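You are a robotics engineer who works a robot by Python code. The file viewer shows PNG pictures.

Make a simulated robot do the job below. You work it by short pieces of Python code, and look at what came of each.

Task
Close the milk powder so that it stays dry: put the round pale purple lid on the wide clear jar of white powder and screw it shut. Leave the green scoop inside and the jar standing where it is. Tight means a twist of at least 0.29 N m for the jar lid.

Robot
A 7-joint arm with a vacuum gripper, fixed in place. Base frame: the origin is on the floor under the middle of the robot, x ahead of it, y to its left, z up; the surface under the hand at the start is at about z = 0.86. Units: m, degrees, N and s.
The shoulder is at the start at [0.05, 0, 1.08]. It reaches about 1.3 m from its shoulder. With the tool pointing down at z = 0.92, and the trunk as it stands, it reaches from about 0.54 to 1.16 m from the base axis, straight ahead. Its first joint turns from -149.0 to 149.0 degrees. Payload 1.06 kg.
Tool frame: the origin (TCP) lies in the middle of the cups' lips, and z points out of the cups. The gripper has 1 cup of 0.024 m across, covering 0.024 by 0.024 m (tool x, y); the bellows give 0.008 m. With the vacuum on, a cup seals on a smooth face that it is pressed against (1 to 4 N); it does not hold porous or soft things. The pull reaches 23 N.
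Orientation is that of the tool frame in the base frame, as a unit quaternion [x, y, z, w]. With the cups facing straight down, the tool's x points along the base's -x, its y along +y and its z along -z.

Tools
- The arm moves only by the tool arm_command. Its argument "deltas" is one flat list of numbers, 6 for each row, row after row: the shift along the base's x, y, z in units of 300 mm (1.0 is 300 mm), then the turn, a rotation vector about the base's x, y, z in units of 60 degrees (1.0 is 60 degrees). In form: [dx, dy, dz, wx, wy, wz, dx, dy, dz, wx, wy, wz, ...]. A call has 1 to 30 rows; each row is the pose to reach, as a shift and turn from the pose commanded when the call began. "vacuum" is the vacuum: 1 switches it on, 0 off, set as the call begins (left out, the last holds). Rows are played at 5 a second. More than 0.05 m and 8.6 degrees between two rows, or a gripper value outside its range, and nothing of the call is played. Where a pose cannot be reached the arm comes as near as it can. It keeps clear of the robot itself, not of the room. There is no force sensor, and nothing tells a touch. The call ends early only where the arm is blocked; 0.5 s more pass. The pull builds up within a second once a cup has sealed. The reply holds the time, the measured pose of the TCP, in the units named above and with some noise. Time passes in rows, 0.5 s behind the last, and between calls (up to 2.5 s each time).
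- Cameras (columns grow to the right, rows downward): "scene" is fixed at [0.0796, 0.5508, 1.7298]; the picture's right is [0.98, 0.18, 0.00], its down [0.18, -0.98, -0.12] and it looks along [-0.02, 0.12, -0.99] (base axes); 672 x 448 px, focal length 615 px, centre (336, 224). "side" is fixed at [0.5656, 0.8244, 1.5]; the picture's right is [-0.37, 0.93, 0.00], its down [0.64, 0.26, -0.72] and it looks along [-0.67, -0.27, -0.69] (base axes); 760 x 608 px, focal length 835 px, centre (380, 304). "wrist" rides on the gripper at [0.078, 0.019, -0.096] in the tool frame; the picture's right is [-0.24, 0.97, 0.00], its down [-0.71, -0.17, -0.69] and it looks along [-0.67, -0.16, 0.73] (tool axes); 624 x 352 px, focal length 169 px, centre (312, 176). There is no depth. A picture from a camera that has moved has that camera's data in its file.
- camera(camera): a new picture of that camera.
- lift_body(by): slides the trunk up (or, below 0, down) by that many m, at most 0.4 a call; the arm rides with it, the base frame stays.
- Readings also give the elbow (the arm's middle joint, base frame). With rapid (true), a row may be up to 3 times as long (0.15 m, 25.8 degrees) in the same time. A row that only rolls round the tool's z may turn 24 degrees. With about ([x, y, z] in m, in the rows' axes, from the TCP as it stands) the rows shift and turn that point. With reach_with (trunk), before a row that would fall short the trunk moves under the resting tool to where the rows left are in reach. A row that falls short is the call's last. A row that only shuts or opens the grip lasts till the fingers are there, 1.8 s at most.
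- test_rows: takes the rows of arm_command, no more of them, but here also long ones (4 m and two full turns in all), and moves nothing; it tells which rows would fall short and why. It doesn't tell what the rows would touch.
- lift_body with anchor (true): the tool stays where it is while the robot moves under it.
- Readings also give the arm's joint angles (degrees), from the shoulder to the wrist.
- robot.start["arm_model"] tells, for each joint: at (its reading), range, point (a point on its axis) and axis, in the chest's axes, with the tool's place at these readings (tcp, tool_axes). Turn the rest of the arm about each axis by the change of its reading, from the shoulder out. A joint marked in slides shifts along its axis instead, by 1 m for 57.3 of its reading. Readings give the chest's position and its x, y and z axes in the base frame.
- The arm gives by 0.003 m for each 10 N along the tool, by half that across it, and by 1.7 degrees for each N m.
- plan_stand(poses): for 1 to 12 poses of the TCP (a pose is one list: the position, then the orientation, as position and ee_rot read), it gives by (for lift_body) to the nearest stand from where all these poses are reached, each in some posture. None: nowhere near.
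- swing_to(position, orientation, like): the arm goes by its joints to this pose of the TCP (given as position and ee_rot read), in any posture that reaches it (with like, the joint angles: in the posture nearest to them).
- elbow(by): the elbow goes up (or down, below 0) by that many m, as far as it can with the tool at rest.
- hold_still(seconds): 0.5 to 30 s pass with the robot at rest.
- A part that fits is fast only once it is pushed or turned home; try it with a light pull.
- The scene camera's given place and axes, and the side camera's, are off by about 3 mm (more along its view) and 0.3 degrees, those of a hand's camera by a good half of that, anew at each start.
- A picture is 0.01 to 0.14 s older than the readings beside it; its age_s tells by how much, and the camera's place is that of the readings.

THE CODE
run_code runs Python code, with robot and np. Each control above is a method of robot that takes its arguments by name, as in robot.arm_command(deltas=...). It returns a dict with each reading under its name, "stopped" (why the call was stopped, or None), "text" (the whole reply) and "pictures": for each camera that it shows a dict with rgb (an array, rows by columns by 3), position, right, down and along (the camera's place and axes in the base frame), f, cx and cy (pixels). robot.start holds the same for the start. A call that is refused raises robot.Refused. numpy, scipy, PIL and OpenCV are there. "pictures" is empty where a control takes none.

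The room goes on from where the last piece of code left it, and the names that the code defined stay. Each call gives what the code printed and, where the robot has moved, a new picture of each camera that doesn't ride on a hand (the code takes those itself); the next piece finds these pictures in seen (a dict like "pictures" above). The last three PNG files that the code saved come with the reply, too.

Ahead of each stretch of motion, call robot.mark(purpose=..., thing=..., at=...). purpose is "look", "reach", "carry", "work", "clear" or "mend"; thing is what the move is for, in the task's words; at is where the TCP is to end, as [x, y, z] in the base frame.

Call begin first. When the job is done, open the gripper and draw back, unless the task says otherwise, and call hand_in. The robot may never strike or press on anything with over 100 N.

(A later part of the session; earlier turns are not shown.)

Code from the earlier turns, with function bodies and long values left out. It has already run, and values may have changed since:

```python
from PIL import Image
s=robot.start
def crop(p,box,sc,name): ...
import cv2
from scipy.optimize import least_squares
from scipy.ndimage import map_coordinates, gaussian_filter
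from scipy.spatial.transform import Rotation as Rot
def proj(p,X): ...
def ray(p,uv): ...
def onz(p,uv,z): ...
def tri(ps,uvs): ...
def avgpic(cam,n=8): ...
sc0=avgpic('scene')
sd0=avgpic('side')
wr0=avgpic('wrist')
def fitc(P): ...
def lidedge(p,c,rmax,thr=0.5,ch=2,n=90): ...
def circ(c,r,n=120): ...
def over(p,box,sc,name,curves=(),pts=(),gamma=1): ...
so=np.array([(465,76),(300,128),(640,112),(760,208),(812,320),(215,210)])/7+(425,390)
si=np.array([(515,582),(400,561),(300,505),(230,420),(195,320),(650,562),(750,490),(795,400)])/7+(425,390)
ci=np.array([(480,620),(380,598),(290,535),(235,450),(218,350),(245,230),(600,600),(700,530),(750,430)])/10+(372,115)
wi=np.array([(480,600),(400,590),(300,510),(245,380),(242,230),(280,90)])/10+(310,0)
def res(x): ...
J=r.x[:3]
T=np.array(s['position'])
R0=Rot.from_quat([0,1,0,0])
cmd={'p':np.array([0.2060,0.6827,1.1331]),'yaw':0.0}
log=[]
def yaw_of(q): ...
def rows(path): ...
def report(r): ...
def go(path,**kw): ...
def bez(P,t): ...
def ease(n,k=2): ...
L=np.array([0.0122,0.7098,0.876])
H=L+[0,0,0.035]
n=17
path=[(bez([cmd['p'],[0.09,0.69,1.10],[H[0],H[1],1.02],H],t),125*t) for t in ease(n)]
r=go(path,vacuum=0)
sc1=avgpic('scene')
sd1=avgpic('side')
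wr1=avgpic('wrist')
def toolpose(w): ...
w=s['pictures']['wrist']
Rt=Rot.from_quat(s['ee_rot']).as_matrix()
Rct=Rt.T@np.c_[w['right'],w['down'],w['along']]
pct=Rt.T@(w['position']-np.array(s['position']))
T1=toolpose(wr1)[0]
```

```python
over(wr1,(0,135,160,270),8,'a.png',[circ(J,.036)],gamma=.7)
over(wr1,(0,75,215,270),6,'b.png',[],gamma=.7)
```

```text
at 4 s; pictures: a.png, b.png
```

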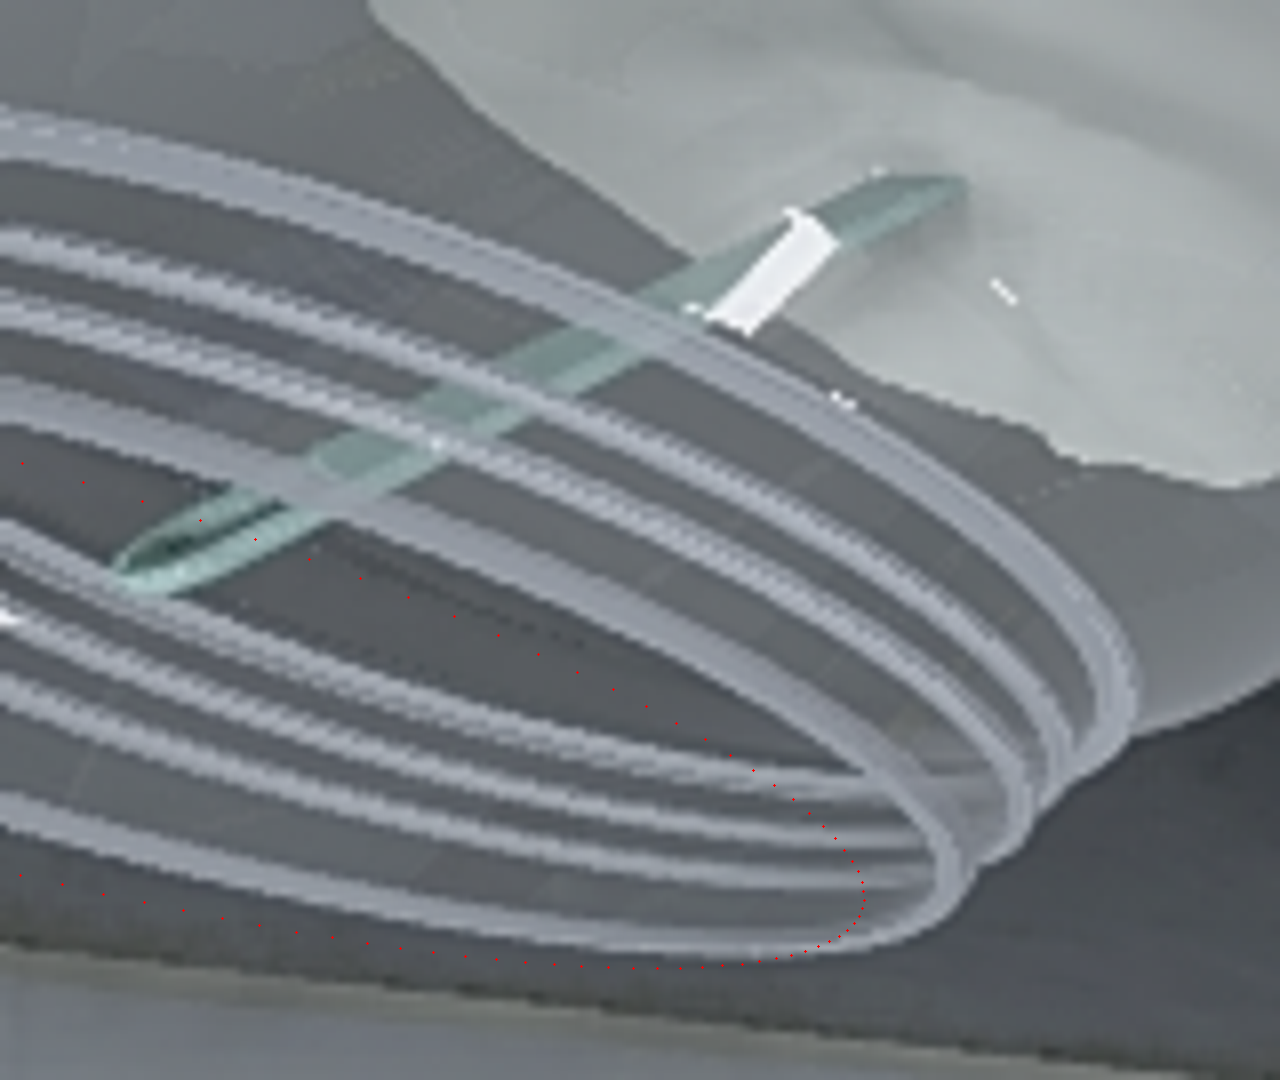

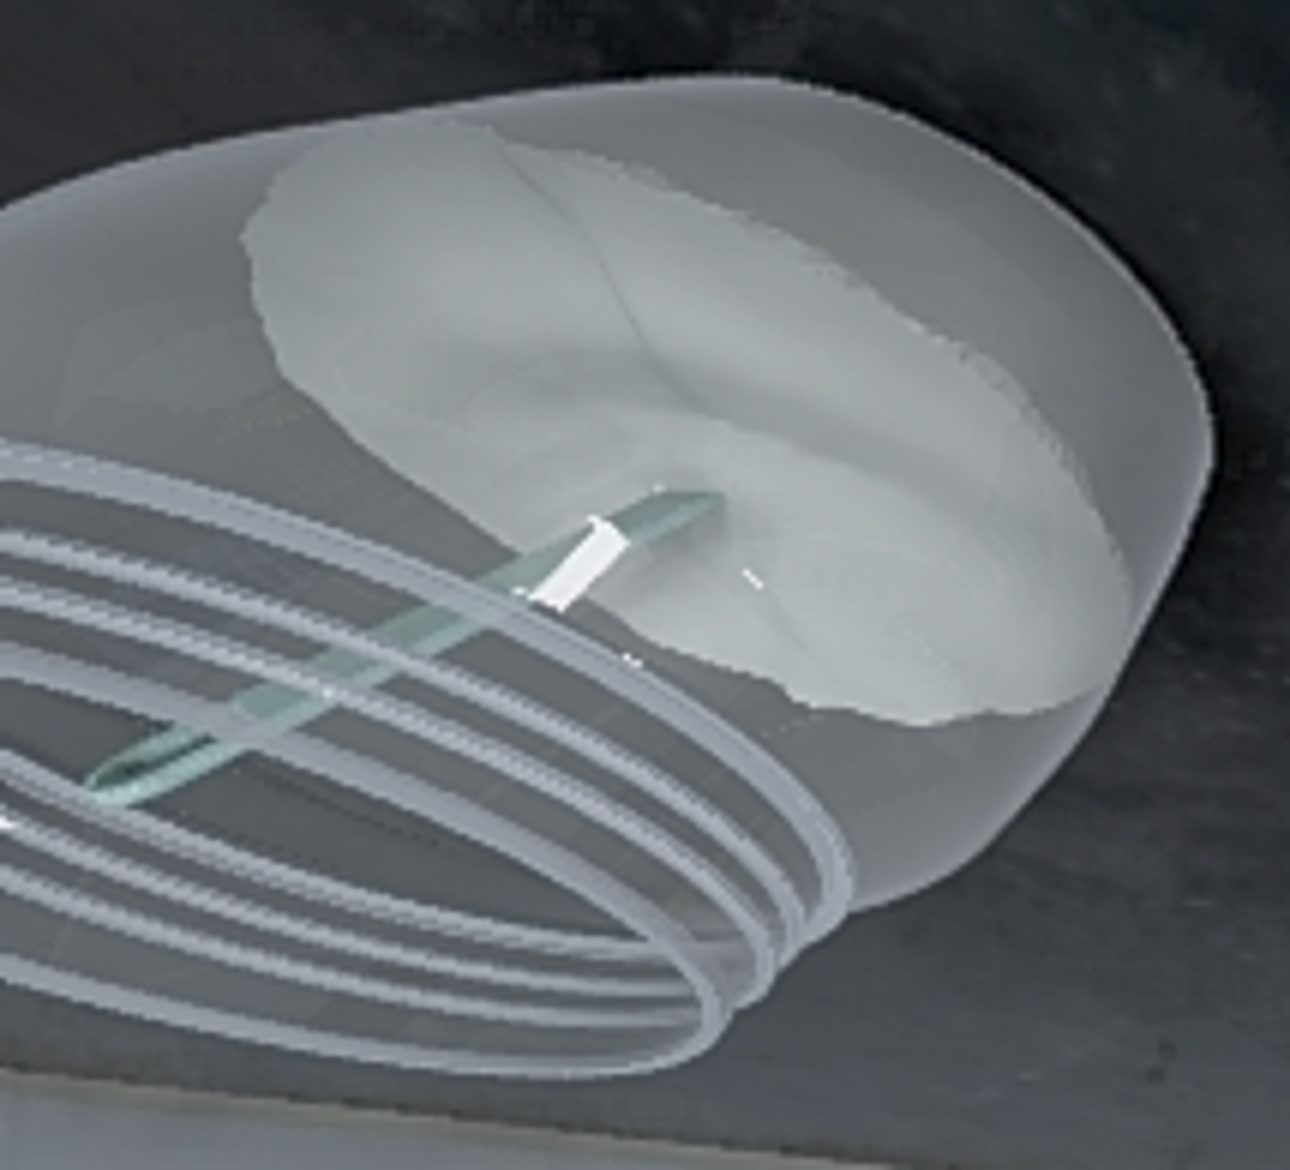

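```python
def edges(p,c,r,a0,a1,n,win,sign,chan=None,sig=0.5):
    """edge points near the projected circle; sign=+1: brighter inside"""
    im=p.get('rgbf',p['rgb']).astype(float)
    im=im.mean(2) if chan is None else im@np.array(chan,float)
    out=[]
    for a in np.radians(np.linspace(a0,a1,n)):
        P=lambda a,r:np.array([c[0]+r*np.cos(a),c[1]+r*np.sin(a),c[2]])
        q=proj(p,P(a,r))[0];t=proj(p,P(a+.01,r))[0]-q;nn=np.array([t[1],-t[0]]);nn/=np.linalg.norm(nn)
        if nn@(proj(p,P(a,r*1.02))[0]-q)<0: nn=-nn
        ss=np.arange(-win-2,win+2,.05);uv=q+ss[:,None]*nn
        g=map_coordinates(im,[uv[:,1]-.5,uv[:,0]-.5],order=3,prefilter=False)
        gg=-sign*np.gradient(gaussian_filter(g,sig/.05));gg[np.abs(ss)>win]=-1e9
        out.append(uv[np.argmax(gg)])
    return np.array(out)
def show(p,box,sc,name,sets,gamma=.7):
    rgb=(255*(p['rgb']/255.)**gamma).astype(np.uint8)
    im=Image.fromarray(rgb).crop(box);im=np.array(im.resize((im.width*sc,im.height*sc),Image.BICUBIC))
    cols=[(255,0,0),(0,255,0),(255,255,0),(0,255,255),(255,0,255),(255,128,0)]
    for i,S in enumerate(sets):
        for q in (S-box[:2])*sc: cv2.circle(im,(int(q[0]),int(q[1])),2,cols[i%6],-1)
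    if name: Image.fromarray(im).save(name)
    return im
def mosaic(ims,name):
    h=max(i.shape[0] for i in ims)
    Image.fromarray(np.hstack([np.pad(i,((0,h-i.shape[0]),(0,4),(0,0))) for i in ims])).save(name)
T0=np.array([0.2060,0.6827,1.1326]);T1=np.array([0.0122,0.7098,0.9095])
YB=[.5,.5,-1]
o_lid_sc=edges(sc0,L,.04,0,355,48,2.5,1,[0,0,1])
o_lid_sd=edges(sd0,L,.0394,0,355,48,2.5,1,[0,0,1])
Lw=np.array([L[0]-.001,L[1]+.004,L[2]])
o_lid_w=edges(wr1,Lw,.0392,145,440,40,3,1,[0,0,1])
o_cup_w=edges(wr1,T1,.012,200,385,20,2.5,1,YB)
o_cup_s0=edges(sd0,T0+[.001,-.001,0],.012,-75,115,16,3,1,YB)
o_cup_s1=edges(sd1,T1+[.001,-.002,0],.012,-75,105,16,3,1,YB)
o_j_sd=edges(sd1,J,.0362,110,260,24,1.5,1)
o_j_sc=edges(sc1,J,.037,0,100,16,1.5,1)
o_j_sci=edges(sc1,J,.035,160,320,20,1.5,-1)
o_j_w1=np.array([(20,405),(200,455),(400,520),(600,608),(750,690),(870,775),(940,840),(952,880),(920,918),(850,938),(750,945),(600,935),(400,905),(200,860),(20,815)])/8+(0,135)
mosaic([show(wr1,(255,85,370,195),6,None,[o_lid_w,o_cup_w]),show(sd1,(435,315,550,490),5,None,[o_lid_sd,o_cup_s1,o_j_sd,si])],'a.png')
mosaic([show(sc1,(372,112,462,202),7,None,[o_j_sc,o_j_sci]),show(sc0,(270,140,350,220),6,None,[o_lid_sc]),show(sd0,(350,270,410,330),7,None,[o_cup_s0])],'b.png')
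```

```text
at 4 s; pictures: a.png, b.png
```

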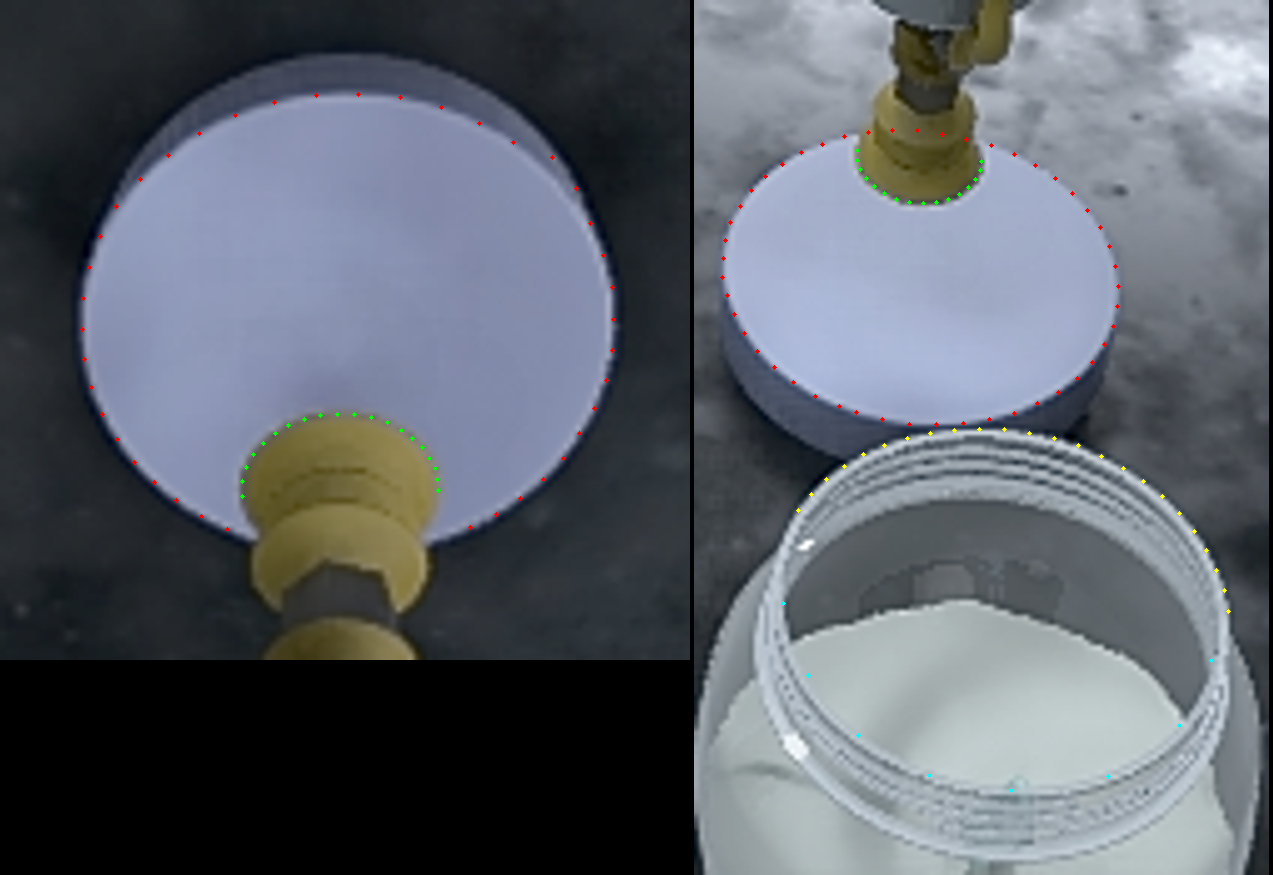

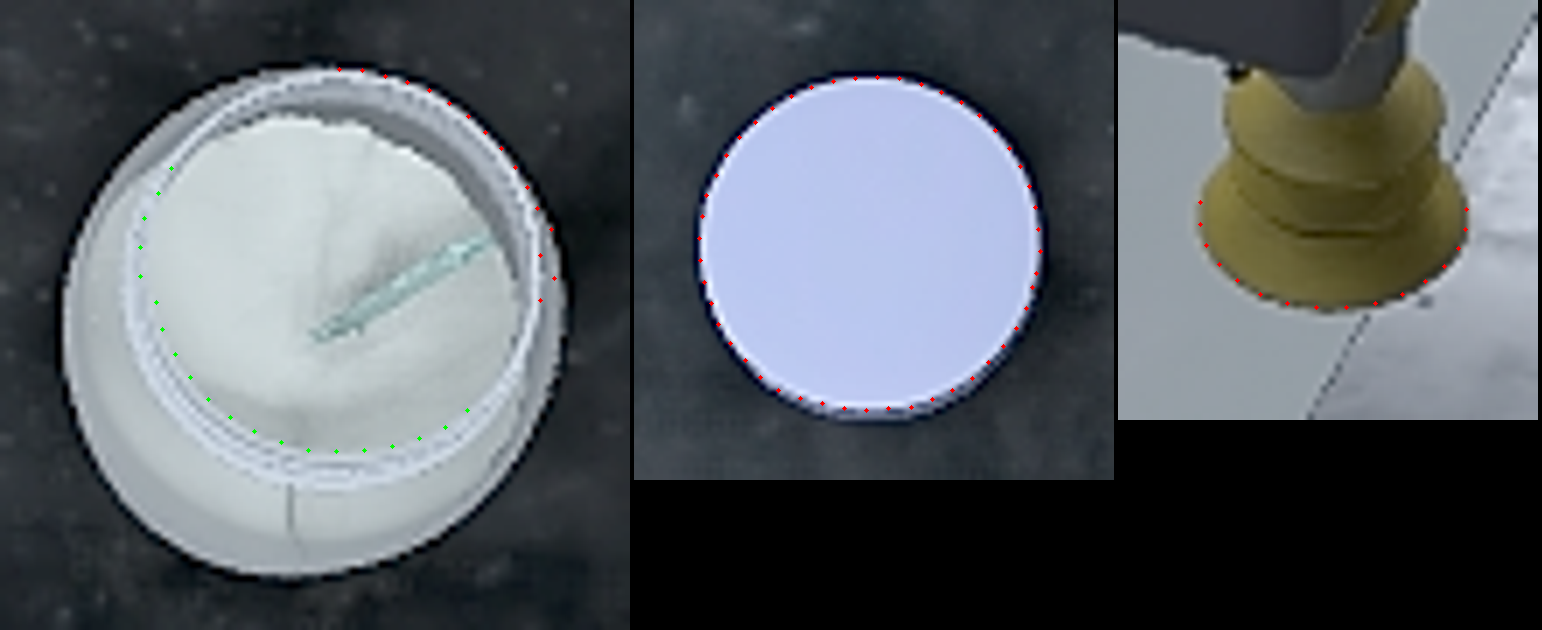

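```python
def pert(p,e):
    Rc=np.c_[p['right'],p['down'],p['along']]
    U,_,Vt=np.linalg.svd(Rc);Rc=U@Vt
    Rn=Rc@Rot.from_rotvec(e[3:6]).as_matrix()
    q=dict(p);q['position']=p['position']+Rc@e[:3];q['right'],q['down'],q['along']=Rn.T
    return q
def cres(p,uv,c,r):
    """signed pixel distance of points from the projected level circle"""
    P=onz(p,uv,c[2]);a=np.arctan2(P[:,1]-c[1],P[:,0]-c[0])
    for it in range(4):
        f=lambda a:proj(p,np.c_[c[0]+r*np.cos(a),c[1]+r*np.sin(a),np.full(len(a),c[2])])
        q=f(a);t=(f(a+1e-4)-q)/1e-4
        a=a+np.clip(((uv-q)*t).sum(1)/(t*t).sum(1),-.2,.2)
    q=f(a);t=(f(a+1e-4)-q);t/=np.linalg.norm(t,axis=1)[:,None]
    return (uv-q)[:,0]*t[:,1]-(uv-q)[:,1]*t[:,0]
class BA:
    def __init__(s): s.v={};s.obs=[]
    def add(s,n,x0,sig): x0=np.atleast_1d(np.array(x0,float));s.v[n]=(x0,np.broadcast_to(np.array(sig,float),x0.shape))
    def unpack(s,x):
        o={};i=0
        for n,(x0,sg) in s.v.items(): o[n]=x0+sg*x[i:i+len(x0)];i+=len(x0)
        return o
    def solve(s,pr=True):
        N=sum(len(v[0]) for v in s.v.values())
        def f(x):
            o=s.unpack(x);return np.concatenate([x]+[fn(o)/sg for nm,fn,sg in s.obs])
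        r=least_squares(f,np.zeros(N));s.o=s.unpack(r.x);s.C=np.linalg.inv(r.jac.T@r.jac);s.x=r.x
        sd=np.sqrt(np.diag(s.C));i=0
        for n,(x0,sg) in s.v.items():
            if pr: print(n,(s.o[n]*1000).round(1),'+-',(sd[i:i+len(x0)]*sg*1000).round(1))
            i+=len(x0)
        if pr: print({nm:round(float(np.sqrt(np.mean(fn(s.o)**2))),2) for nm,fn,sg in s.obs})
        return s.o
ba=BA();d=np.radians
ba.add('sc',np.zeros(6),[.002,.002,.004]+[d(.25)]*3);ba.add('sd',np.zeros(6),[.002,.002,.004]+[d(.25)]*3);ba.add('wr',np.zeros(6),[.0012,.0012,.002]+[d(.15)]*3)
ba.add('L',L,.02);ba.add('rL',.0395,.003);ba.add('J',J,.02);ba.add('rJ',.0355,.003);ba.add('h',.0009,.0003);ba.add('rc',.012,.0002)
ba.add('T0',T0,.0006);ba.add('T1',T1,.0007)
ba.add('w0',np.zeros(3),d(.12));ba.add('w1',np.zeros(3),d(.12))
mount=np.array([0.078,0.019,-0.096])
def wcam(o,w,T,dw):
    # wrist camera tied to the tool position T
    Rc=np.c_[w['right'],w['down'],w['along']];Rt=Rot.from_rotvec(dw).as_matrix()@Rc@Rct_n.T
    q=dict(w);q['position']=T+Rt@mount;q['right'],q['down'],q['along']=(Rt@Rct_n).T
    return pert(q,o['wr'])
rt=np.array([-.019,.078,0]);rt/=np.linalg.norm(rt);al=np.array([-.6843*rt[1],.6843*rt[0],.7292]);al/=np.linalg.norm(al)
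Rct_n=np.c_[rt,np.cross(al,rt),al];print(Rct_n.T)
for w in(wr0,wr1):
    Rt=np.c_[w['right'],w['down'],w['along']]@Rct_n.T;print(w['position']-Rt@mount,yaw_of(Rot.from_matrix(Rt).as_quat()))
up=lambda c,h:c+np.array([0,0,h])
ba.obs+=[('lid_sc',lambda o:cres(pert(sc0,o['sc']),o_lid_sc,o['L'],o['rL'][0]),.8),
('lid_sd',lambda o:cres(pert(sd0,o['sd']),o_lid_sd,o['L'],o['rL'][0]),.6),
('lid_w',lambda o:cres(wcam(o,wr1,o['T1'],o['w1']),o_lid_w,o['L'],o['rL'][0]),.6),
('cup_w',lambda o:cres(wcam(o,wr1,o['T1'],o['w1']),o_cup_w,o['T1'],o['rc'][0]),.6),
('cup_s0',lambda o:cres(pert(sd0,o['sd']),o_cup_s0,o['T0'],o['rc'][0]),.6),
('cup_s1',lambda o:cres(pert(sd0,o['sd']),o_cup_s1,o['T1'],o['rc'][0]),.6),
('j_sd',lambda o:cres(pert(sd0,o['sd']),o_j_sd,up(o['J'],.0005),o['rJ'][0]+o['h'][0]),.8),
('j_sdi',lambda o:cres(pert(sd0,o['sd']),si,up(o['J'],.0005),o['rJ'][0]-o['h'][0]),.8),
('j_sc',lambda o:cres(pert(sc0,o['sc']),o_j_sc[4:],o['J'],o['rJ'][0]+o['h'][0]),.8),
('j_sci',lambda o:cres(pert(sc0,o['sc']),o_j_sci,o['J'],o['rJ'][0]-o['h'][0]),.8),
('j_w1',lambda o:cres(wcam(o,wr1,o['T1'],o['w1']),o_j_w1,o['J'],o['rJ'][0]),.8),
('j_w0',lambda o:cres(wcam(o,wr0,o['T0'],o['w0']),wi,o['J'],o['rJ'][0]-o['h'][0]),.6)]
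o=ba.solve()
print('lid - tcp',(o['L']-o['T1'])*1000)
```

```text
[[-0.23666942  0.97159024  0.        ]
 [-0.70848391 -0.17257941 -0.6843003 ]
 [-0.66485949 -0.16195295  0.72920032]]
[0.20634243 0.68206093 1.13188826] (np.float64(0.054448888324138696), array([-0.01636684, -0.11168253]))
[0.0128027  0.71034438 0.90874692] (np.float64(124.90612451681429), array([-0.15116369,  0.05651784]))
sc [-0.3 -0.3  6.3  3.  -2.4  4.9] +- [1.7 1.7 2.6 2.1 2.1 2.8]
sd [ 1.   0.  -2.1  0.9  1.  -1.6] +- [1.1 1.2 2.4 1.8 1.7 2.9]
wr [ 0.2 -0.7 -0.3  0.8  0.1 -0.3] +- [0.3 0.3 0.5 2.1 2.2 1.9]
L [  9.7 712.3 874.9] +- [0.6 0.6 0.8]
rL [39.6] +- [0.1]
J [148.8 760.4 958.5] +- [0.6 0.6 0.7]
rJ [35.9] +- [0.2]
h [0.9] +- [0.2]
rc [12.1] +- [0.1]
T0 [ 206.3  682.8 1132.7] +- [0.5 0.5 0.5]
T1 [ 11.9 709.5 909.5] +- [0.6 0.6 0.6]
w0 [ 0.4 -0.4 -0.3] +- [1.9 2.  2.1]
w1 [-0.3 -0.8  0.4] +- [1.9 1.8 1.9]
{'lid_sc': 0.23, 'lid_sd': 0.12, 'lid_w': 0.43, 'cup_w': 0.06, 'cup_s0': 0.12, 'cup_s1': 0.1, 'j_sd': 0.11, 'j_sdi': 0.48, 'j_sc': 0.27, 'j_sci': 0.51, 'j_w1': 0.5, 'j_w0': 0.28}
lid - tcp [ -2.18423046   2.73763718 -34.57324012]
at 4 s; pictures: none, as the robot has not moved
```

```python
G=cmd['p']+(o['L']-o['T1'])-[0,0,0.004]
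p0=cmd['p'].copy()
path=[(p0+np.array([*( (G-p0)[:2]*min(1,t*1.6)),(G-p0)[2]*t]),125) for t in (0.25,0.55,0.78,0.92,1.0)]
robot.mark(purpose='reach',thing='round pale purple lid',at=[float(v) for v in G])
r=go(path,vacuum=1);print(r['text'])
sd2=avgpic('side');wr2=avgpic('wrist');r2=r
mosaic([show(wr2,(240,85,385,215),6,None,[]),show(sd2,(430,315,530,415),7,None,[])],'a.png')
def tcp_from(w):
    Rt=np.c_[w['right'],w['down'],w['along']]@Rct_n.T;return w['position']-Rt@mount,yaw_of(Rot.from_matrix(Rt).as_quat())
print(tcp_from(wr2),cmd)
```

```text
t 5.2 stopped None pos [0.0098, 0.711, 0.8753] err mm [-0.2 -1.5  2.9] yawcmd 125.0 yaw err -0.18 tilt [-0.1   0.05] j [-93.3, 89.0, 7.1, 6.3, -0.1, -89.2, -31.5] chest [-0.0002, -0.001, 1.0803]
time: 5.2
position: [0.0098, 0.711, 0.8753]
ee_rot: [0.886, -0.463, 0.001, 0.0]
joint angles: [-93.3, 89.0, 7.1, 6.3, -0.1, -89.2, -31.5]
elbow: [0.0133, 0.6121, 1.0702]
joints allow a turn about the tool's z of: [200.0, -140.0]
trunk travel left (down, up): [-0.575, 0.135]
chest position: [-0.0002, -0.001, 1.0803]
chest axes: [[1.0, 0.0, 0.0], [0.0, 1.0, 0.0007], [0.0, -0.0007, 1.0]]
(array([0.01081438, 0.71020614, 0.87472336]), (np.float64(124.83146782438804), array([-0.21966069,  0.04329031]))) {'p': array([0.01001577, 0.71253764, 0.87242676]), 'yaw': 125.0}
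at 5 s; pictures: scene, side, a.png
```

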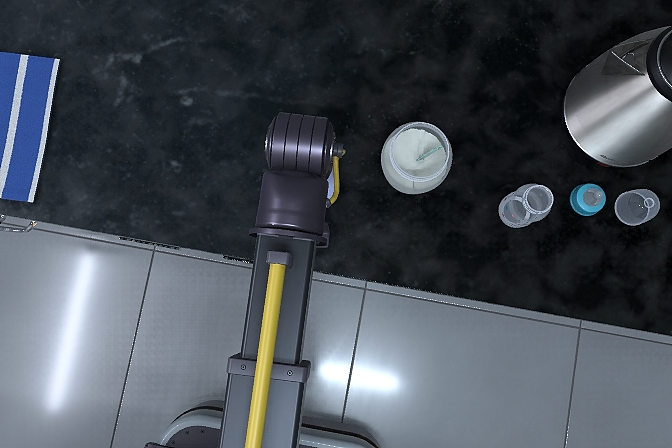

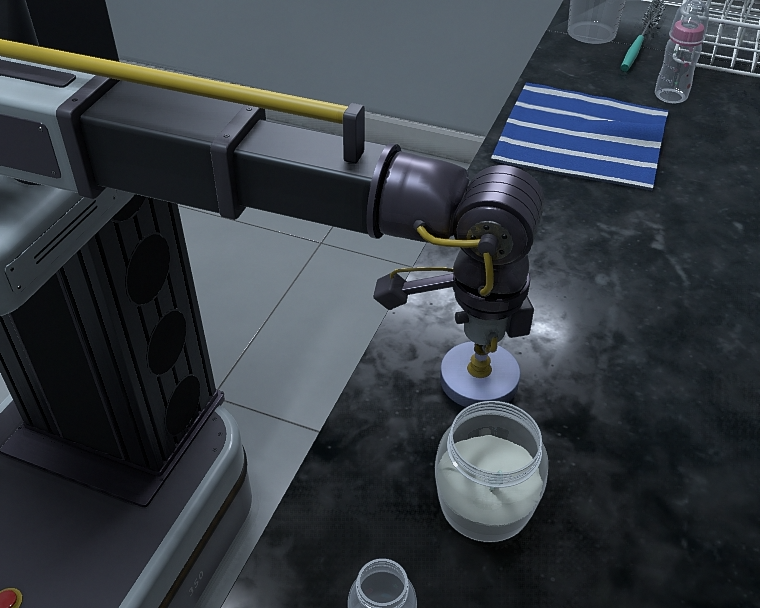

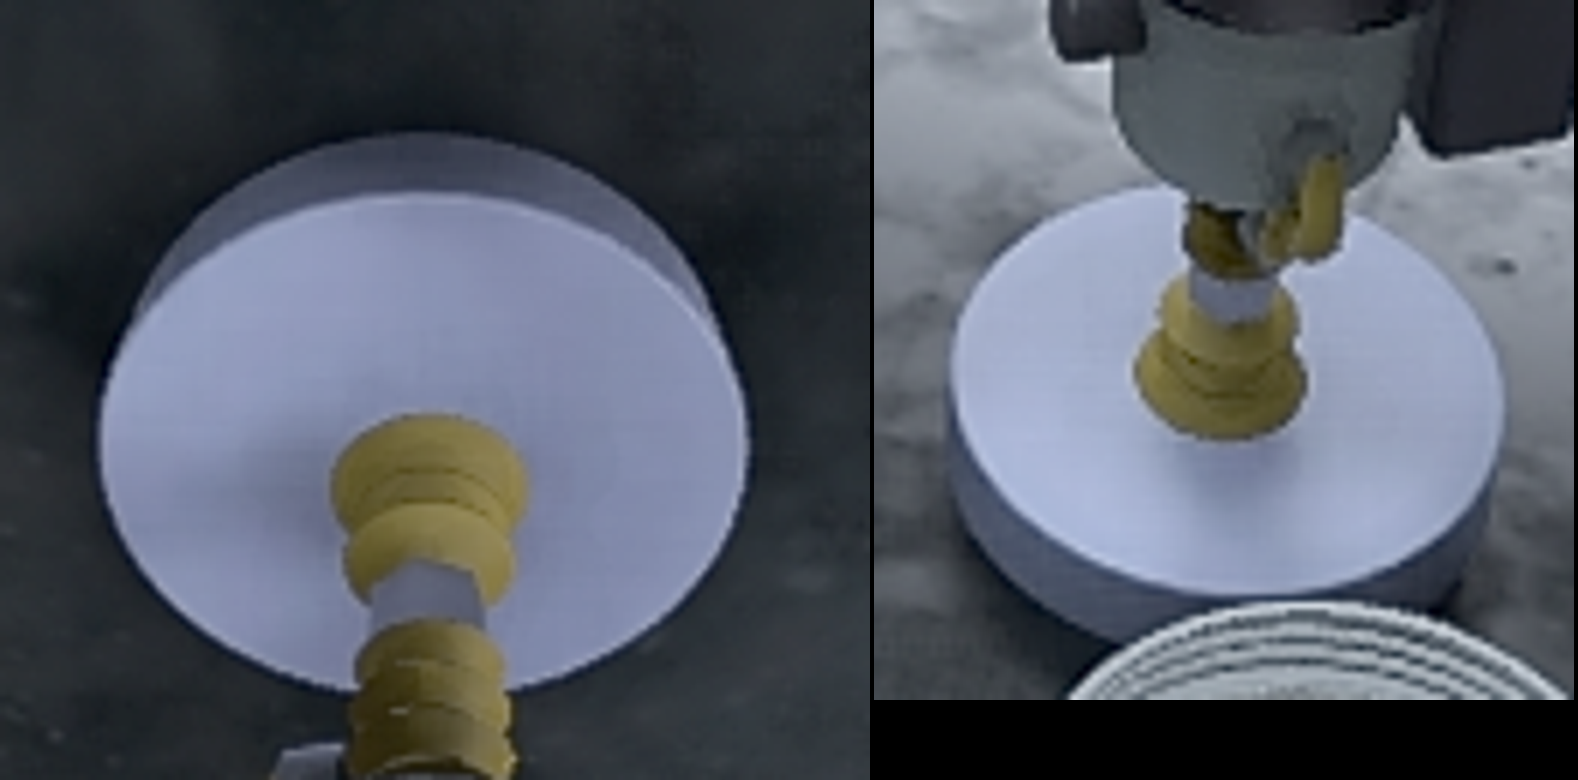

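```python
def toolcam(o):
    # the wrist camera in a level frame tied to the tool (yaw 0, TCP at the origin)
    Rt=R0.as_matrix();q=dict(wr0);q['position']=Rt@mount;q['right'],q['down'],q['along']=(Rt@Rct_n).T
    return pert(q,o['wr'])
def lid_in_tool(w,o,guess=(0,0,0),vis=None):
    q=toolcam(o);q['rgb']=w['rgb'];q['rgbf']=w['rgbf'];c=np.array(guess,float)
    for win in(4,2):
        e=edges(q,c,o['rL'][0],166-150,166+150,50,win,1,[0,0,1])
        f=least_squares(lambda x:cres(q,e,x,o['rL'][0]),c,loss='soft_l1',f_scale=.3,x_scale=.001);c=f.x
    ec=edges(q,np.zeros(3),.012,166-90,166+90,20,2.5,1,YB)
    g=least_squares(lambda x:cres(q,ec,x,o['rc'][0]),np.zeros(3),x_scale=.001)
    print('lid in tool mm',(c*1000).round(2),'rms',np.sqrt(np.mean(f.fun**2)).round(2),'cup',(g.x*1000).round(2))
    if vis: show(w,(230,85,395,215),7,vis,[e,ec,proj(q,circ(c,o['rL'][0],40))])
    return c,e
c2,e2w=lid_in_tool(wr2,o,vis='a.png')
print('base offset',Rot.from_euler('z',125,degrees=True).apply(c2)*1000)
S=pert(sd2,o['sd'])
ec=edges(S,o['L'],.012,-90,110,16,3,1,YB);el=edges(S,o['L'],.0396,-150,160,40,2,1,[0,0,1])
print(fitc(onz(S,ec,o['L'][2])),fitc(onz(S,el,o['L'][2])))
```

```text
lid in tool mm [ 1.09 -1.08 -0.7 ] rms 0.35 cup [-0.22  0.01  0.33]
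base offset [ 0.25850563  1.51301725 -0.69704621]
(array([0.00900421, 0.71132334]), np.float64(0.012042570584762088), np.float64(5.446736807491307e-05)) (array([0.00976714, 0.71244891]), np.float64(0.03936985821859089), np.float64(0.00015320683311571487))
at 5 s; pictures: a.png
```

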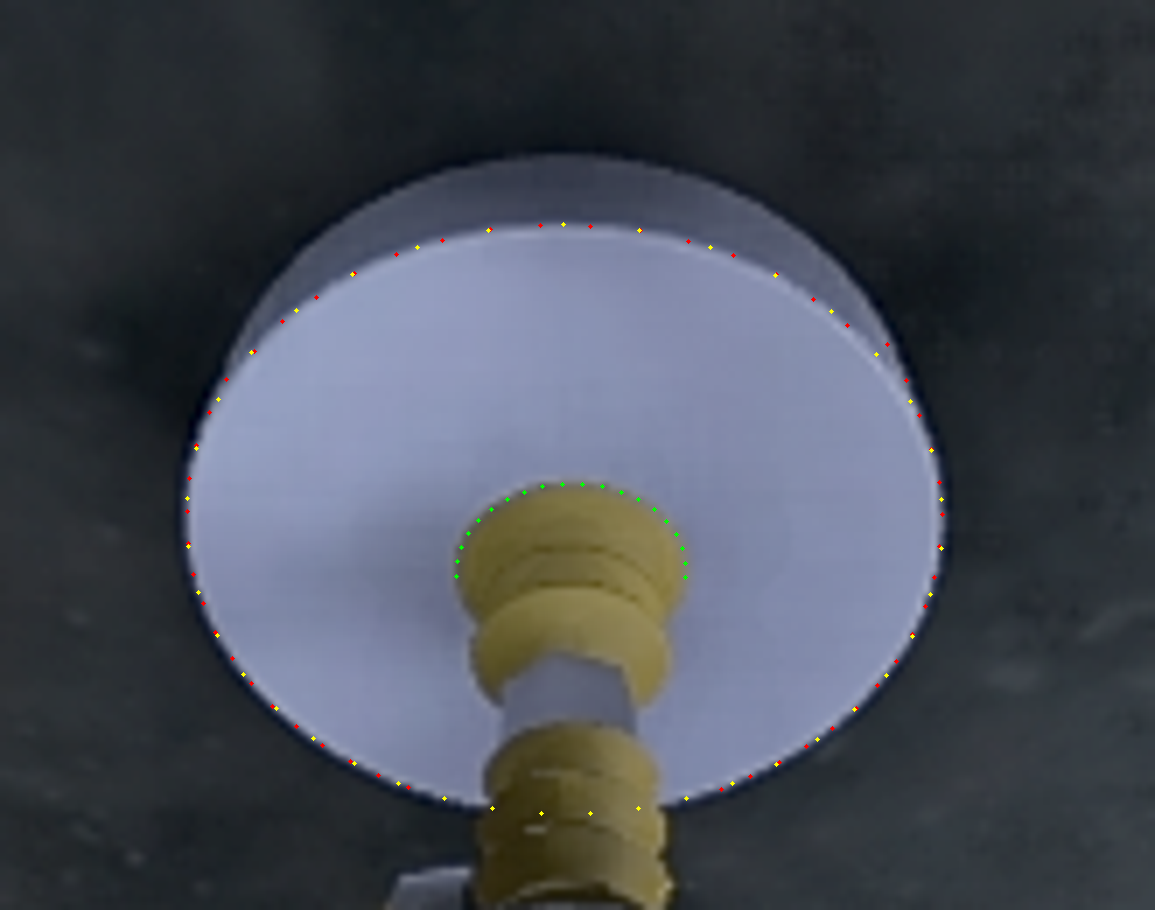

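```python
W1=wcam(o,wr1,o['T1'],o['w1'])
tip,er=tri([pert(sc1,o['sc']),W1,pert(sd0,o['sd'])],[np.array([442.8,146.4]),np.array([14.6,207.5]),np.array([500,471.5])])
print('tip',tip,er,'radial',np.linalg.norm(tip[:2]-o['J'][:2]))
Jc=o['J'].copy()
off=np.array([0.0010,-0.0009,0])    # lid centre from the TCP at yaw 0
Rz=lambda y:Rot.from_euler('z',y,degrees=True)
Y0=250.
Hj=np.array([Jc[0],Jc[1],1.000])-Rz(Y0).apply(off)+[0,0.0003,0]
p0=cmd['p'].copy();n=18
ts=ease(n)
P=[p0,p0+[0,0,.10],p0+[0,0,.17],[Hj[0]-.03,Hj[1]-.01,1.05],Hj+[0,0,.03],Hj]
ty=np.r_[0,ease(n-1,2)]
path=[(bez(P,t),125+(Y0-125)*u) for t,u in zip(ts,ty)]
for p,y in path: print(p.round(3),round(y,1),'gap',round(np.linalg.norm(p[:2]-Jc[:2])-.04-.05,3),'over',round(p[2]-.018-.96,3))
print(robot.test_rows(deltas=rows(path))['text'])
```

```text
tip [0.17473631 0.77230707 0.94777526] [array([-2.06280681,  0.02507712]), array([-6.40063697,  1.57120356]), array([0.14818178, 2.63204727])] radial 0.028575290625001203
[0.01  0.713 0.883] 125.0 gap 0.057 over -0.095
[0.01  0.713 0.902] 127.8 gap 0.057 over -0.076
[0.012 0.713 0.93 ] 133.3 gap 0.055 over -0.048
[0.016 0.714 0.954] 141.7 gap 0.051 over -0.024
[0.022 0.717 0.975] 150.0 gap 0.044 over -0.003
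[0.031 0.72  0.992] 158.3 gap 0.035 over 0.014
[0.042 0.724 1.007] 166.7 gap 0.022 over 0.029
[0.056 0.729 1.018] 175.0 gap 0.008 over 0.04
[0.071 0.734 1.025] 183.3 gap -0.007 over 0.047
[0.086 0.739 1.03 ] 191.7 gap -0.024 over 0.052
[0.101 0.744 1.032] 200.0 gap -0.04 over 0.054
[0.115 0.749 1.031] 208.3 gap -0.055 over 0.053
[0.128 0.754 1.028] 216.7 gap -0.068 over 0.05
[0.137 0.757 1.023] 225.0 gap -0.078 over 0.045
[0.145 0.759 1.017] 233.3 gap -0.086 over 0.039
[0.149 0.761 1.009] 241.7 gap -0.089 over 0.031
[0.15  0.761 1.003] 247.2 gap -0.089 over 0.025
[0.15  0.761 1.   ] 250.0 gap -0.088 over 0.022
every row is in reach
at 5 s; pictures: scene, side
```

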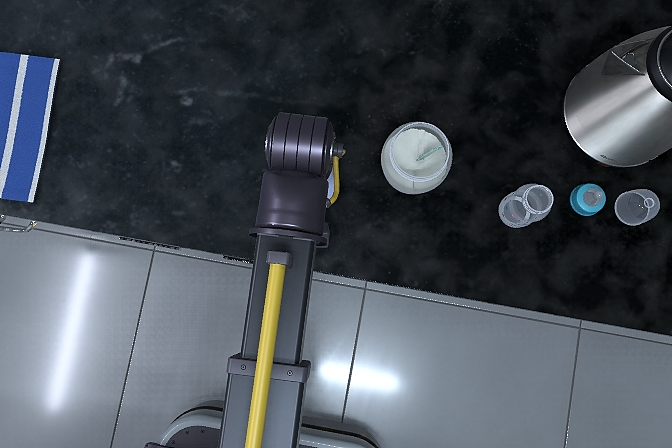

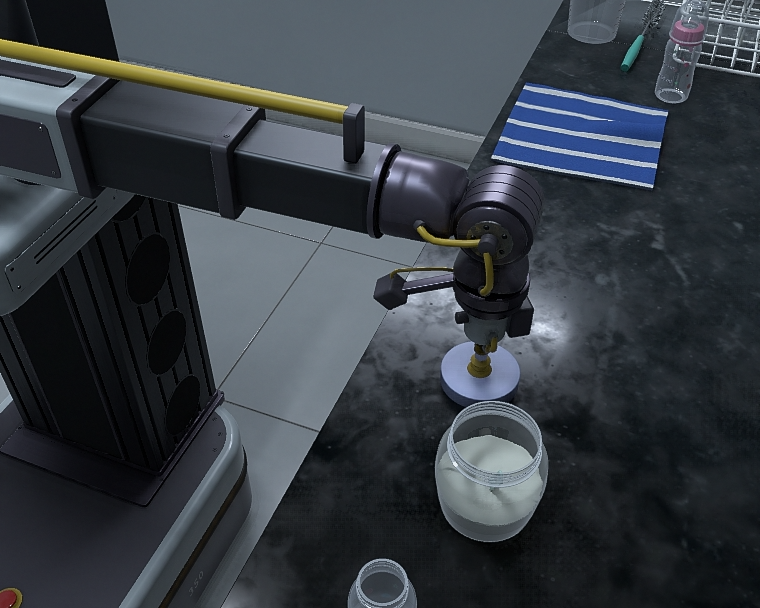

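```python
robot.mark(purpose='carry',thing='round pale purple lid',at=[float(v) for v in Hj])
r=go(path,vacuum=1);print(r['text'])
sd3=avgpic('side');wr3=avgpic('wrist');sc3=avgpic('scene');r3=r
print(tcp_from(wr3),cmd)
c3,e3w=lid_in_tool(wr3,o)
mosaic([show(wr3,(230,45,395,215),5,None,[e3w]),show(sd3,(425,350,565,550),5,None,[])],'a.png')
```

```text
t 9.5 stopped None pos [0.1498, 0.7592, 0.9996] err mm [-0.2 -2.1 -0.4] yawcmd 250.0 yaw err -0.2 tilt [-0.13  0.19] j [-82.5, 98.4, 8.8, 8.1, -0.1, -98.5, -167.3] chest [0.0013, 0.0003, 1.0802]
time: 9.5
position: [0.1498, 0.7592, 0.9996]
ee_rot: [0.82, 0.572, 0.0, 0.002]
joint angles: [-82.5, 98.4, 8.8, 8.1, -0.1, -98.5, -167.3]
elbow: [0.136, 0.6613, 1.1786]
joints allow a turn about the tool's z of: [340.0, 0.0]
trunk travel left (down, up): [-0.575, 0.135]
chest position: [0.0013, 0.0003, 1.0802]
chest axes: [[1.0, 0.0, 0.0], [0.0, 1.0, -0.0001], [0.0, 0.0001, 1.0]]
(array([0.15217499, 0.76009378, 1.00041134]), (np.float64(-110.15892011678193), array([-0.11236517,  0.2571813 ]))) {'p': array([0.14996125, 0.76130244, 1.        ]), 'yaw': 250.0}
lid in tool mm [ 1.67 -1.3  -0.85] rms 0.24 cup [ 0.03 -0.15  0.34]
at 9 s; pictures: scene, side, a.png
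```

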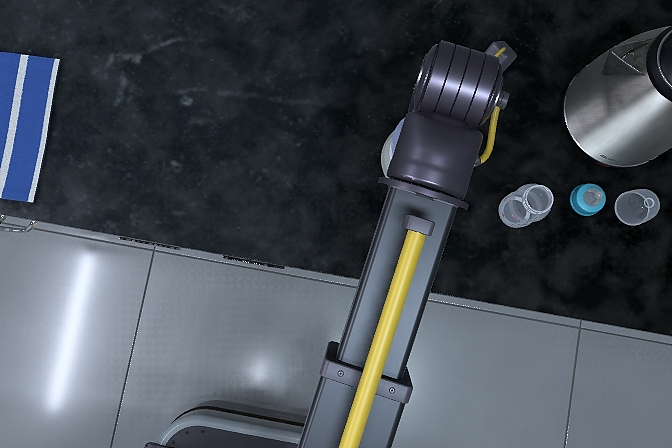

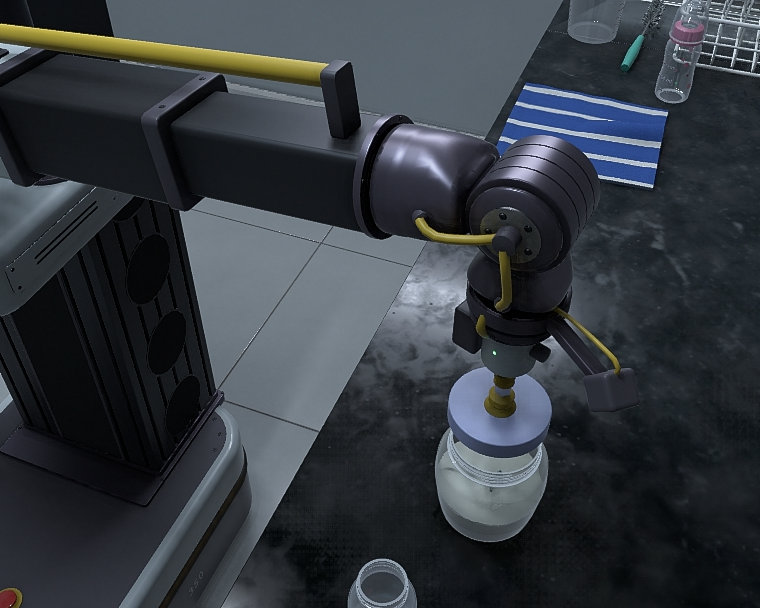

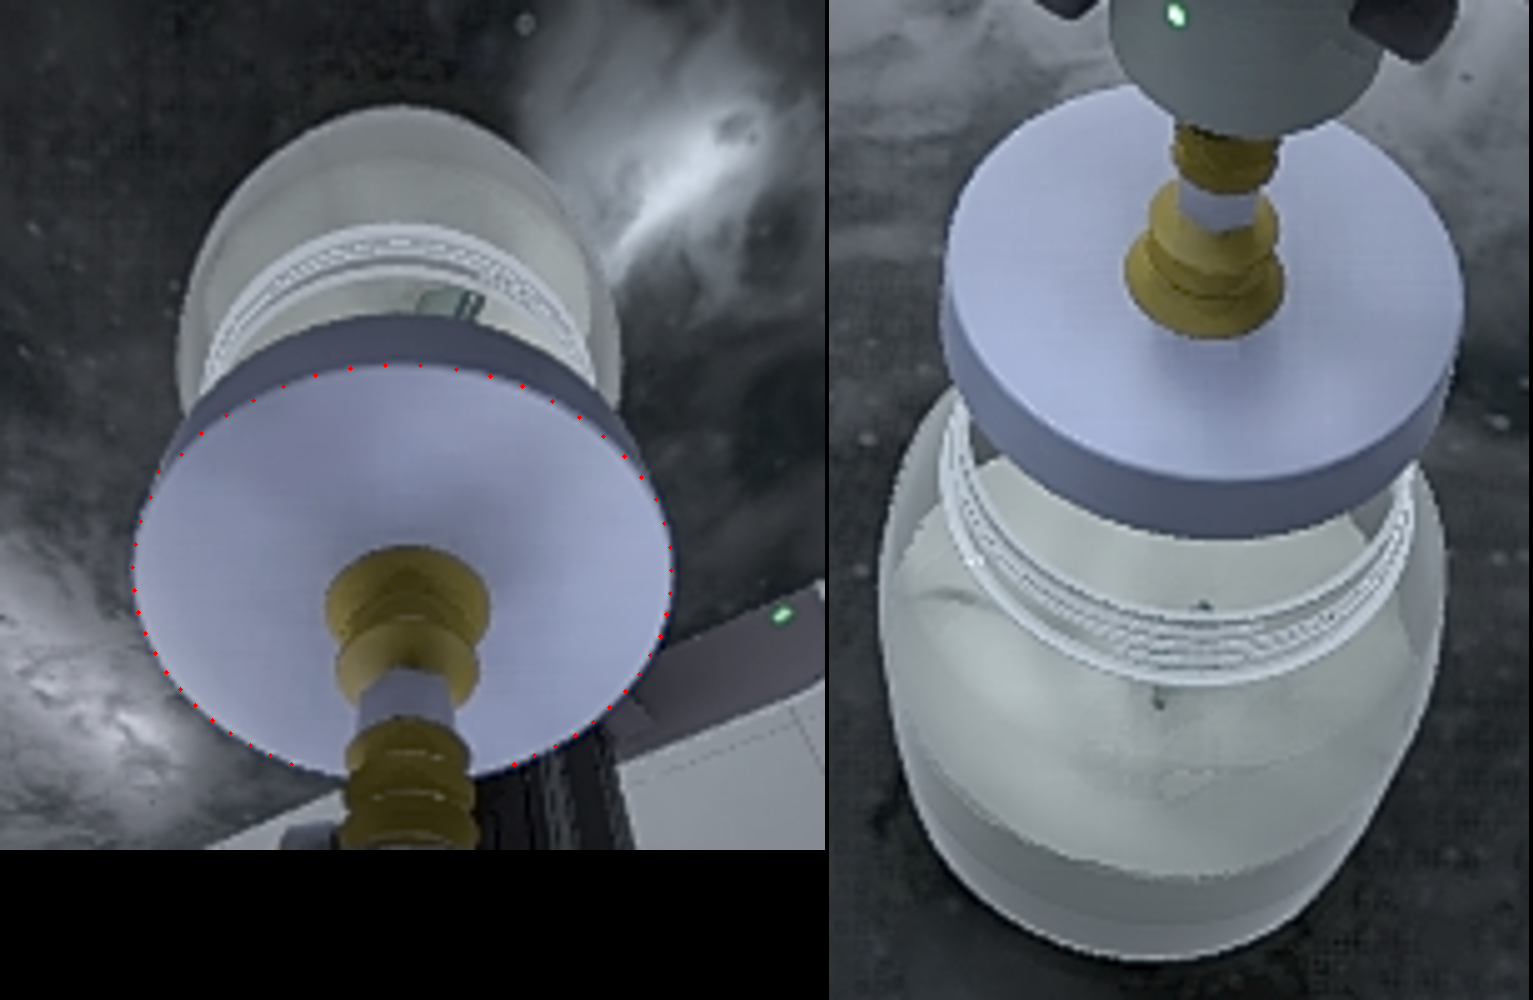

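```python
T3=np.array([0.1505,0.7600,1.0000])
S=pert(sd3,o['sd']);W3=wcam(o,wr3,T3,np.zeros(3))
L3=T3+Rz(250).apply(c3*[1,1,0])
o3_lid_s=edges(S,L3,.0396,-150,150,40,3,1,[-1,0,1.5])
o3_cup_s=edges(S,T3,.012,-85,100,16,3,1,YB)
o3_j_w=edges(W3,Jc,.035,56-50,56+50,21,2,-1)
o3_jo_w=edges(W3,Jc-[0,0,.014],.038,56-60,56+60,21,3,1)
o3_j_s=edges(S,Jc,.035,-70,80,21,1.2,-1)
o3_jo_s=edges(S,Jc-[0,0,.014],.038,-70,80,21,3,1)
o3_lb_s=edges(S,L3-[0,0,.016],.040,-35,50,15,3,-1)
mosaic([show(wr3,(260,70,360,140),9,None,[o3_j_w,o3_jo_w]),show(sd3,(435,360,565,500),6,None,[o3_lid_s,o3_cup_s,o3_j_s,o3_jo_s,o3_lb_s])],'a.png')
```

```text
at 9 s; pictures: a.png
```

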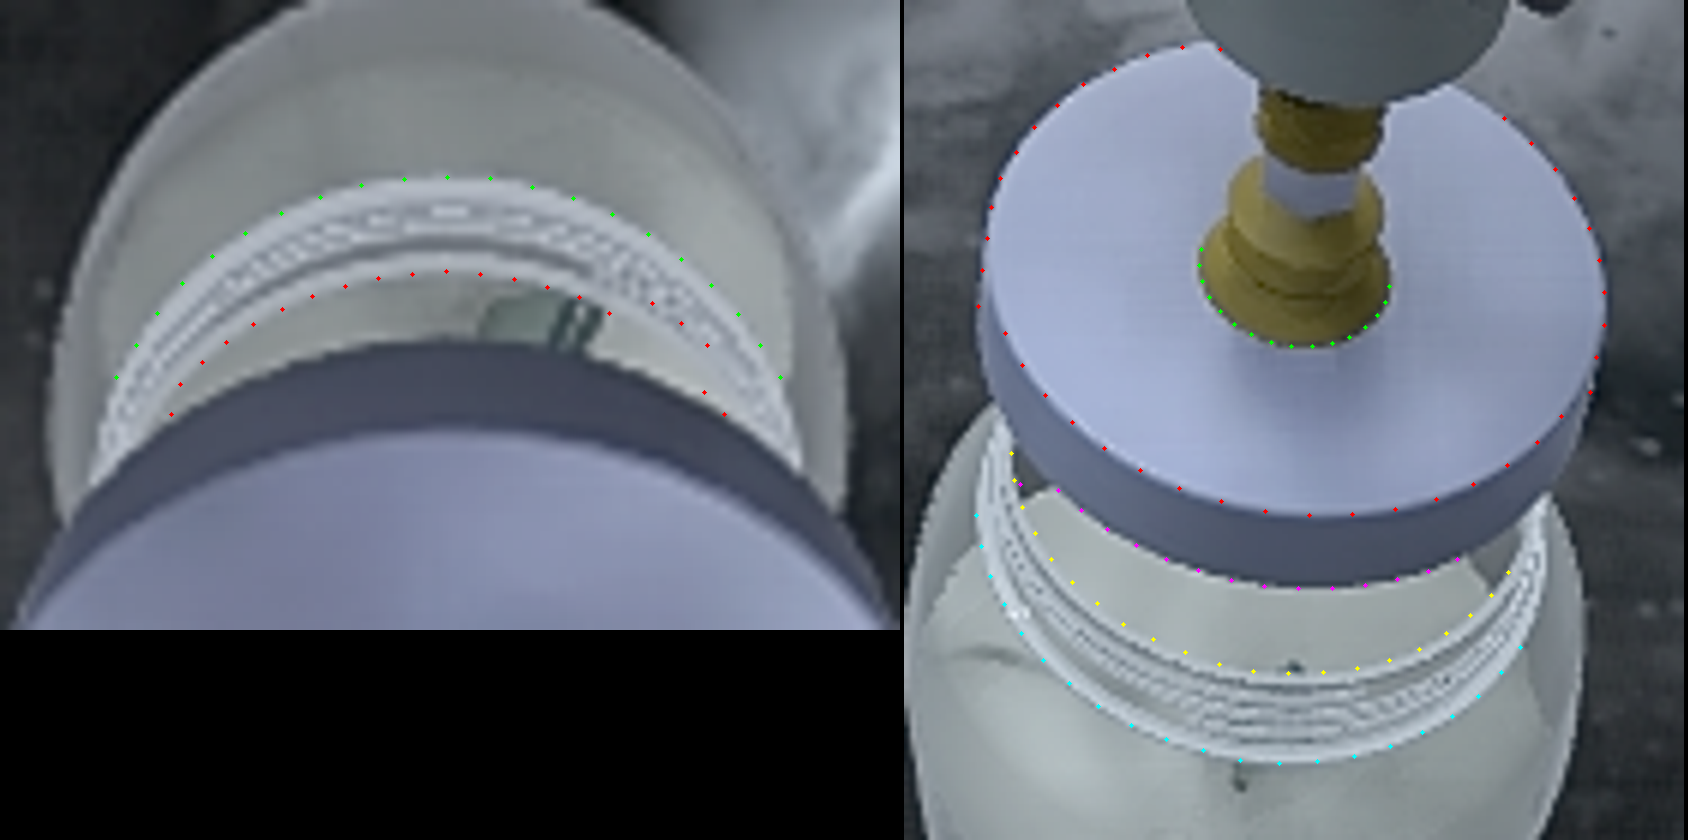

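```python
ba.add('T3',T3,.0008);ba.add('w3',np.zeros(3),d(.12));ba.add('off',[.001,-.001,0],[.003,.003,.0007])
ba.add('bead',[.038,.014],.004);ba.add('lb',[.0398,.016],[.0005,.003])
keep=[i for i in range(21) if i not in()]
def Wc3(o): return wcam(o,wr3,o['T3'],o['w3'])
def L3f(o): return o['T3']+Rz(249.8).apply(o['off'])
rj=cres(W3,o3_j_w,Jc,.035);print(rj.round(1));good=np.abs(rj-np.median(rj))<1.2
gi=np.abs(np.arange(21)-0)>=0
uv=o3_j_w[good&~((o3_j_w[:,0]>322)&(o3_j_w[:,0]<340))]
ba.obs+=[('3lid_w',lambda o:cres(Wc3(o),e3w,L3f(o),o['rL'][0]),.6),
('3lid_s',lambda o:cres(pert(sd0,o['sd']),o3_lid_s[1:],L3f(o),o['rL'][0]),.6),
('3cup_s',lambda o:cres(pert(sd0,o['sd']),o3_cup_s,o['T3'],o['rc'][0]),.6),
('3j_w',lambda o:cres(Wc3(o),uv,up(o['J'],.0003),o['rJ'][0]-o['h'][0]),.6),
('3j_s',lambda o:cres(pert(sd0,o['sd']),o3_j_s,up(o['J'],.0005),o['rJ'][0]-o['h'][0]),.6),
('3jo_w',lambda o:cres(Wc3(o),o3_jo_w,up(o['J'],-o['bead'][1]),o['bead'][0]),.6),
('3jo_s',lambda o:cres(pert(sd0,o['sd']),o3_jo_s,up(o['J'],-o['bead'][1]),o['bead'][0]),.6),
('3lb',lambda o:cres(pert(sd0,o['sd']),o3_lb_s[1:],up(L3f(o),-o['lb'][1]),o['lb'][0]),.6)]
o=ba.solve()
print('jar - lid mm',((o['J']-L3f(o))*1000).round(2))
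```

```text
[ 1.8  1.9 -2.  -2.  -2.   1.2  0.9  1.   0.9  1.   0.8  0.9  0.9  1.
  0.8  0.9  0.8  0.7  0.7  0.6  1.9]
sc [-0.1 -0.4  6.5  2.7 -2.7  4.5] +- [1.7 1.7 2.5 2.1 2.1 2.7]
sd [ 1.1  0.4 -1.6  1.7  0.8 -0.7] +- [1.1 1.1 2.  1.6 1.6 2.7]
wr [ 0.2 -0.8 -0.6  0.4 -0.3 -0.5] +- [0.3 0.3 0.4 1.9 2.1 1.9]
L [  9.7 712.1 875.1] +- [0.6 0.5 0.7]
rL [39.6] +- [0.1]
J [148.7 760.2 958.6] +- [0.5 0.5 0.6]
rJ [35.8] +- [0.1]
h [1.] +- [0.1]
rc [12.1] +- [0.1]
T0 [ 206.2  682.8 1132.8] +- [0.5 0.4 0.5]
T1 [ 11.8 709.5 909.5] +- [0.5 0.5 0.6]
w0 [ 0.4 -0.5 -0.4] +- [1.8 2.  2.1]
w1 [-0.7 -0.4  0.4] +- [1.9 1.8 1.9]
T3 [150.7 760.  999.9] +- [0.5 0.5 0.5]
w3 [ 0.2  0.9 -0. ] +- [1.9 1.9 2.1]
off [ 1.2 -1.2 -0.5] +- [0.2 0.1 0.3]
bead [38.5 13.7] +- [0.2 0.5]
lb [39.7 14.8] +- [0.5 0.8]
{'lid_sc': 0.23, 'lid_sd': 0.12, 'lid_w': 0.43, 'cup_w': 0.15, 'cup_s0': 0.1, 'cup_s1': 0.1, 'j_sd': 0.1, 'j_sdi': 0.58, 'j_sc': 0.28, 'j_sci': 0.53, 'j_w1': 0.5, 'j_w0': 0.26, '3lid_w': 0.24, '3lid_s': 0.51, '3cup_s': 0.22, '3j_w': 0.44, '3j_s': 0.13, '3jo_w': 0.12, '3jo_s': 0.16, '3lb': 0.13}
jar - lid mm [ -0.43   0.96 -40.81]
at 9 s; pictures: none, as the robot has not moved
```

```python
off=o['off']*[1,1,0]
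dxy=(o['J']-L3f(o))*[1,1,0]
p0=cmd['p'].copy();S0=p0+dxy;S0[2]=0.966
path=[(np.r_[(p0+dxy*min(1,(i+1)/2))[:2],z],250) for i,z in enumerate((0.993,0.985,0.978,0.974,0.971,0.968,0.966))]
robot.mark(purpose='carry',thing='round pale purple lid',at=[float(v) for v in S0])
r=go(path,vacuum=1)
def measure(name='a.png',g=None):
    global sdN,wrN
    sdN=avgpic('side',6);wrN=avgpic('wrist',6)
    T,(y,tl)=tcp_from(wrN)
    print('wrist-cam tcp',T.round(4),'yaw err',round((y-cmd['yaw']+180)%360-180,2),'tilt',tl.round(2))
    c,e=lid_in_tool(wrN,o,guess=o['off'])
    S=pert(sdN,o['sd'])
    c0=np.array([o['J'][0],o['J'][1],(T[2]+log[-1][2]['position'][2])/2 if g is None else g])
    for win in (3,1.5):
        el=edges(S,c0,.0395,-110,125,40,win,1,[0,0,1])
        f=least_squares(lambda x:cres(S,el,[x[0],x[1],x[2]],.0394),c0,loss='soft_l1',f_scale=.2,x_scale=.001)
        f2=least_squares(lambda x:cres(S,el,[o['J'][0],x[0],x[1]],x[2]),[c0[1],c0[2],.0394],loss='soft_l1',f_scale=.2,x_scale=.001)
        c0=np.array([o['J'][0],f2.x[0],f2.x[1]])
    print('lid by side cam (x on jar axis): y,z,r',(f2.x*1000).round(2),'rms',np.sqrt(np.mean(f2.fun**2)).round(2),' free',(f.x*1000).round(1))
    mosaic([show(wrN,(230,45,395,215),5,None,[e]),show(sdN,(425,350,565,550),5,None,[el,proj(S,circ(up(o['J'],-o['bead'][1]),o['bead'][0],40))])],name)
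    return sdN,wrN
sd4,wr4=measure()
```

```text
t 11.2 stopped None pos [0.1501, 0.7601, 0.9666] err mm [ 0.6 -2.2  0.6] yawcmd 250.0 yaw err -0.2 tilt [-0.16  0.03] j [-82.6, 95.9, 8.7, 8.0, -0.2, -95.9, -167.1] chest [0.0013, 0.0001, 1.0803]
wrist-cam tcp [0.1511 0.7617 0.965 ] yaw err -0.21 tilt [-0.18  0.16]
lid in tool mm [ 1.5  -1.26 -0.46] rms 0.19 cup [-0.11 -0.13  0.74]
lid by side cam (x on jar axis): y,z,r [761.15 966.58  39.41] rms 0.27  free [148.8 761.2 966.7]
at 13 s; pictures: scene, side, a.png
```

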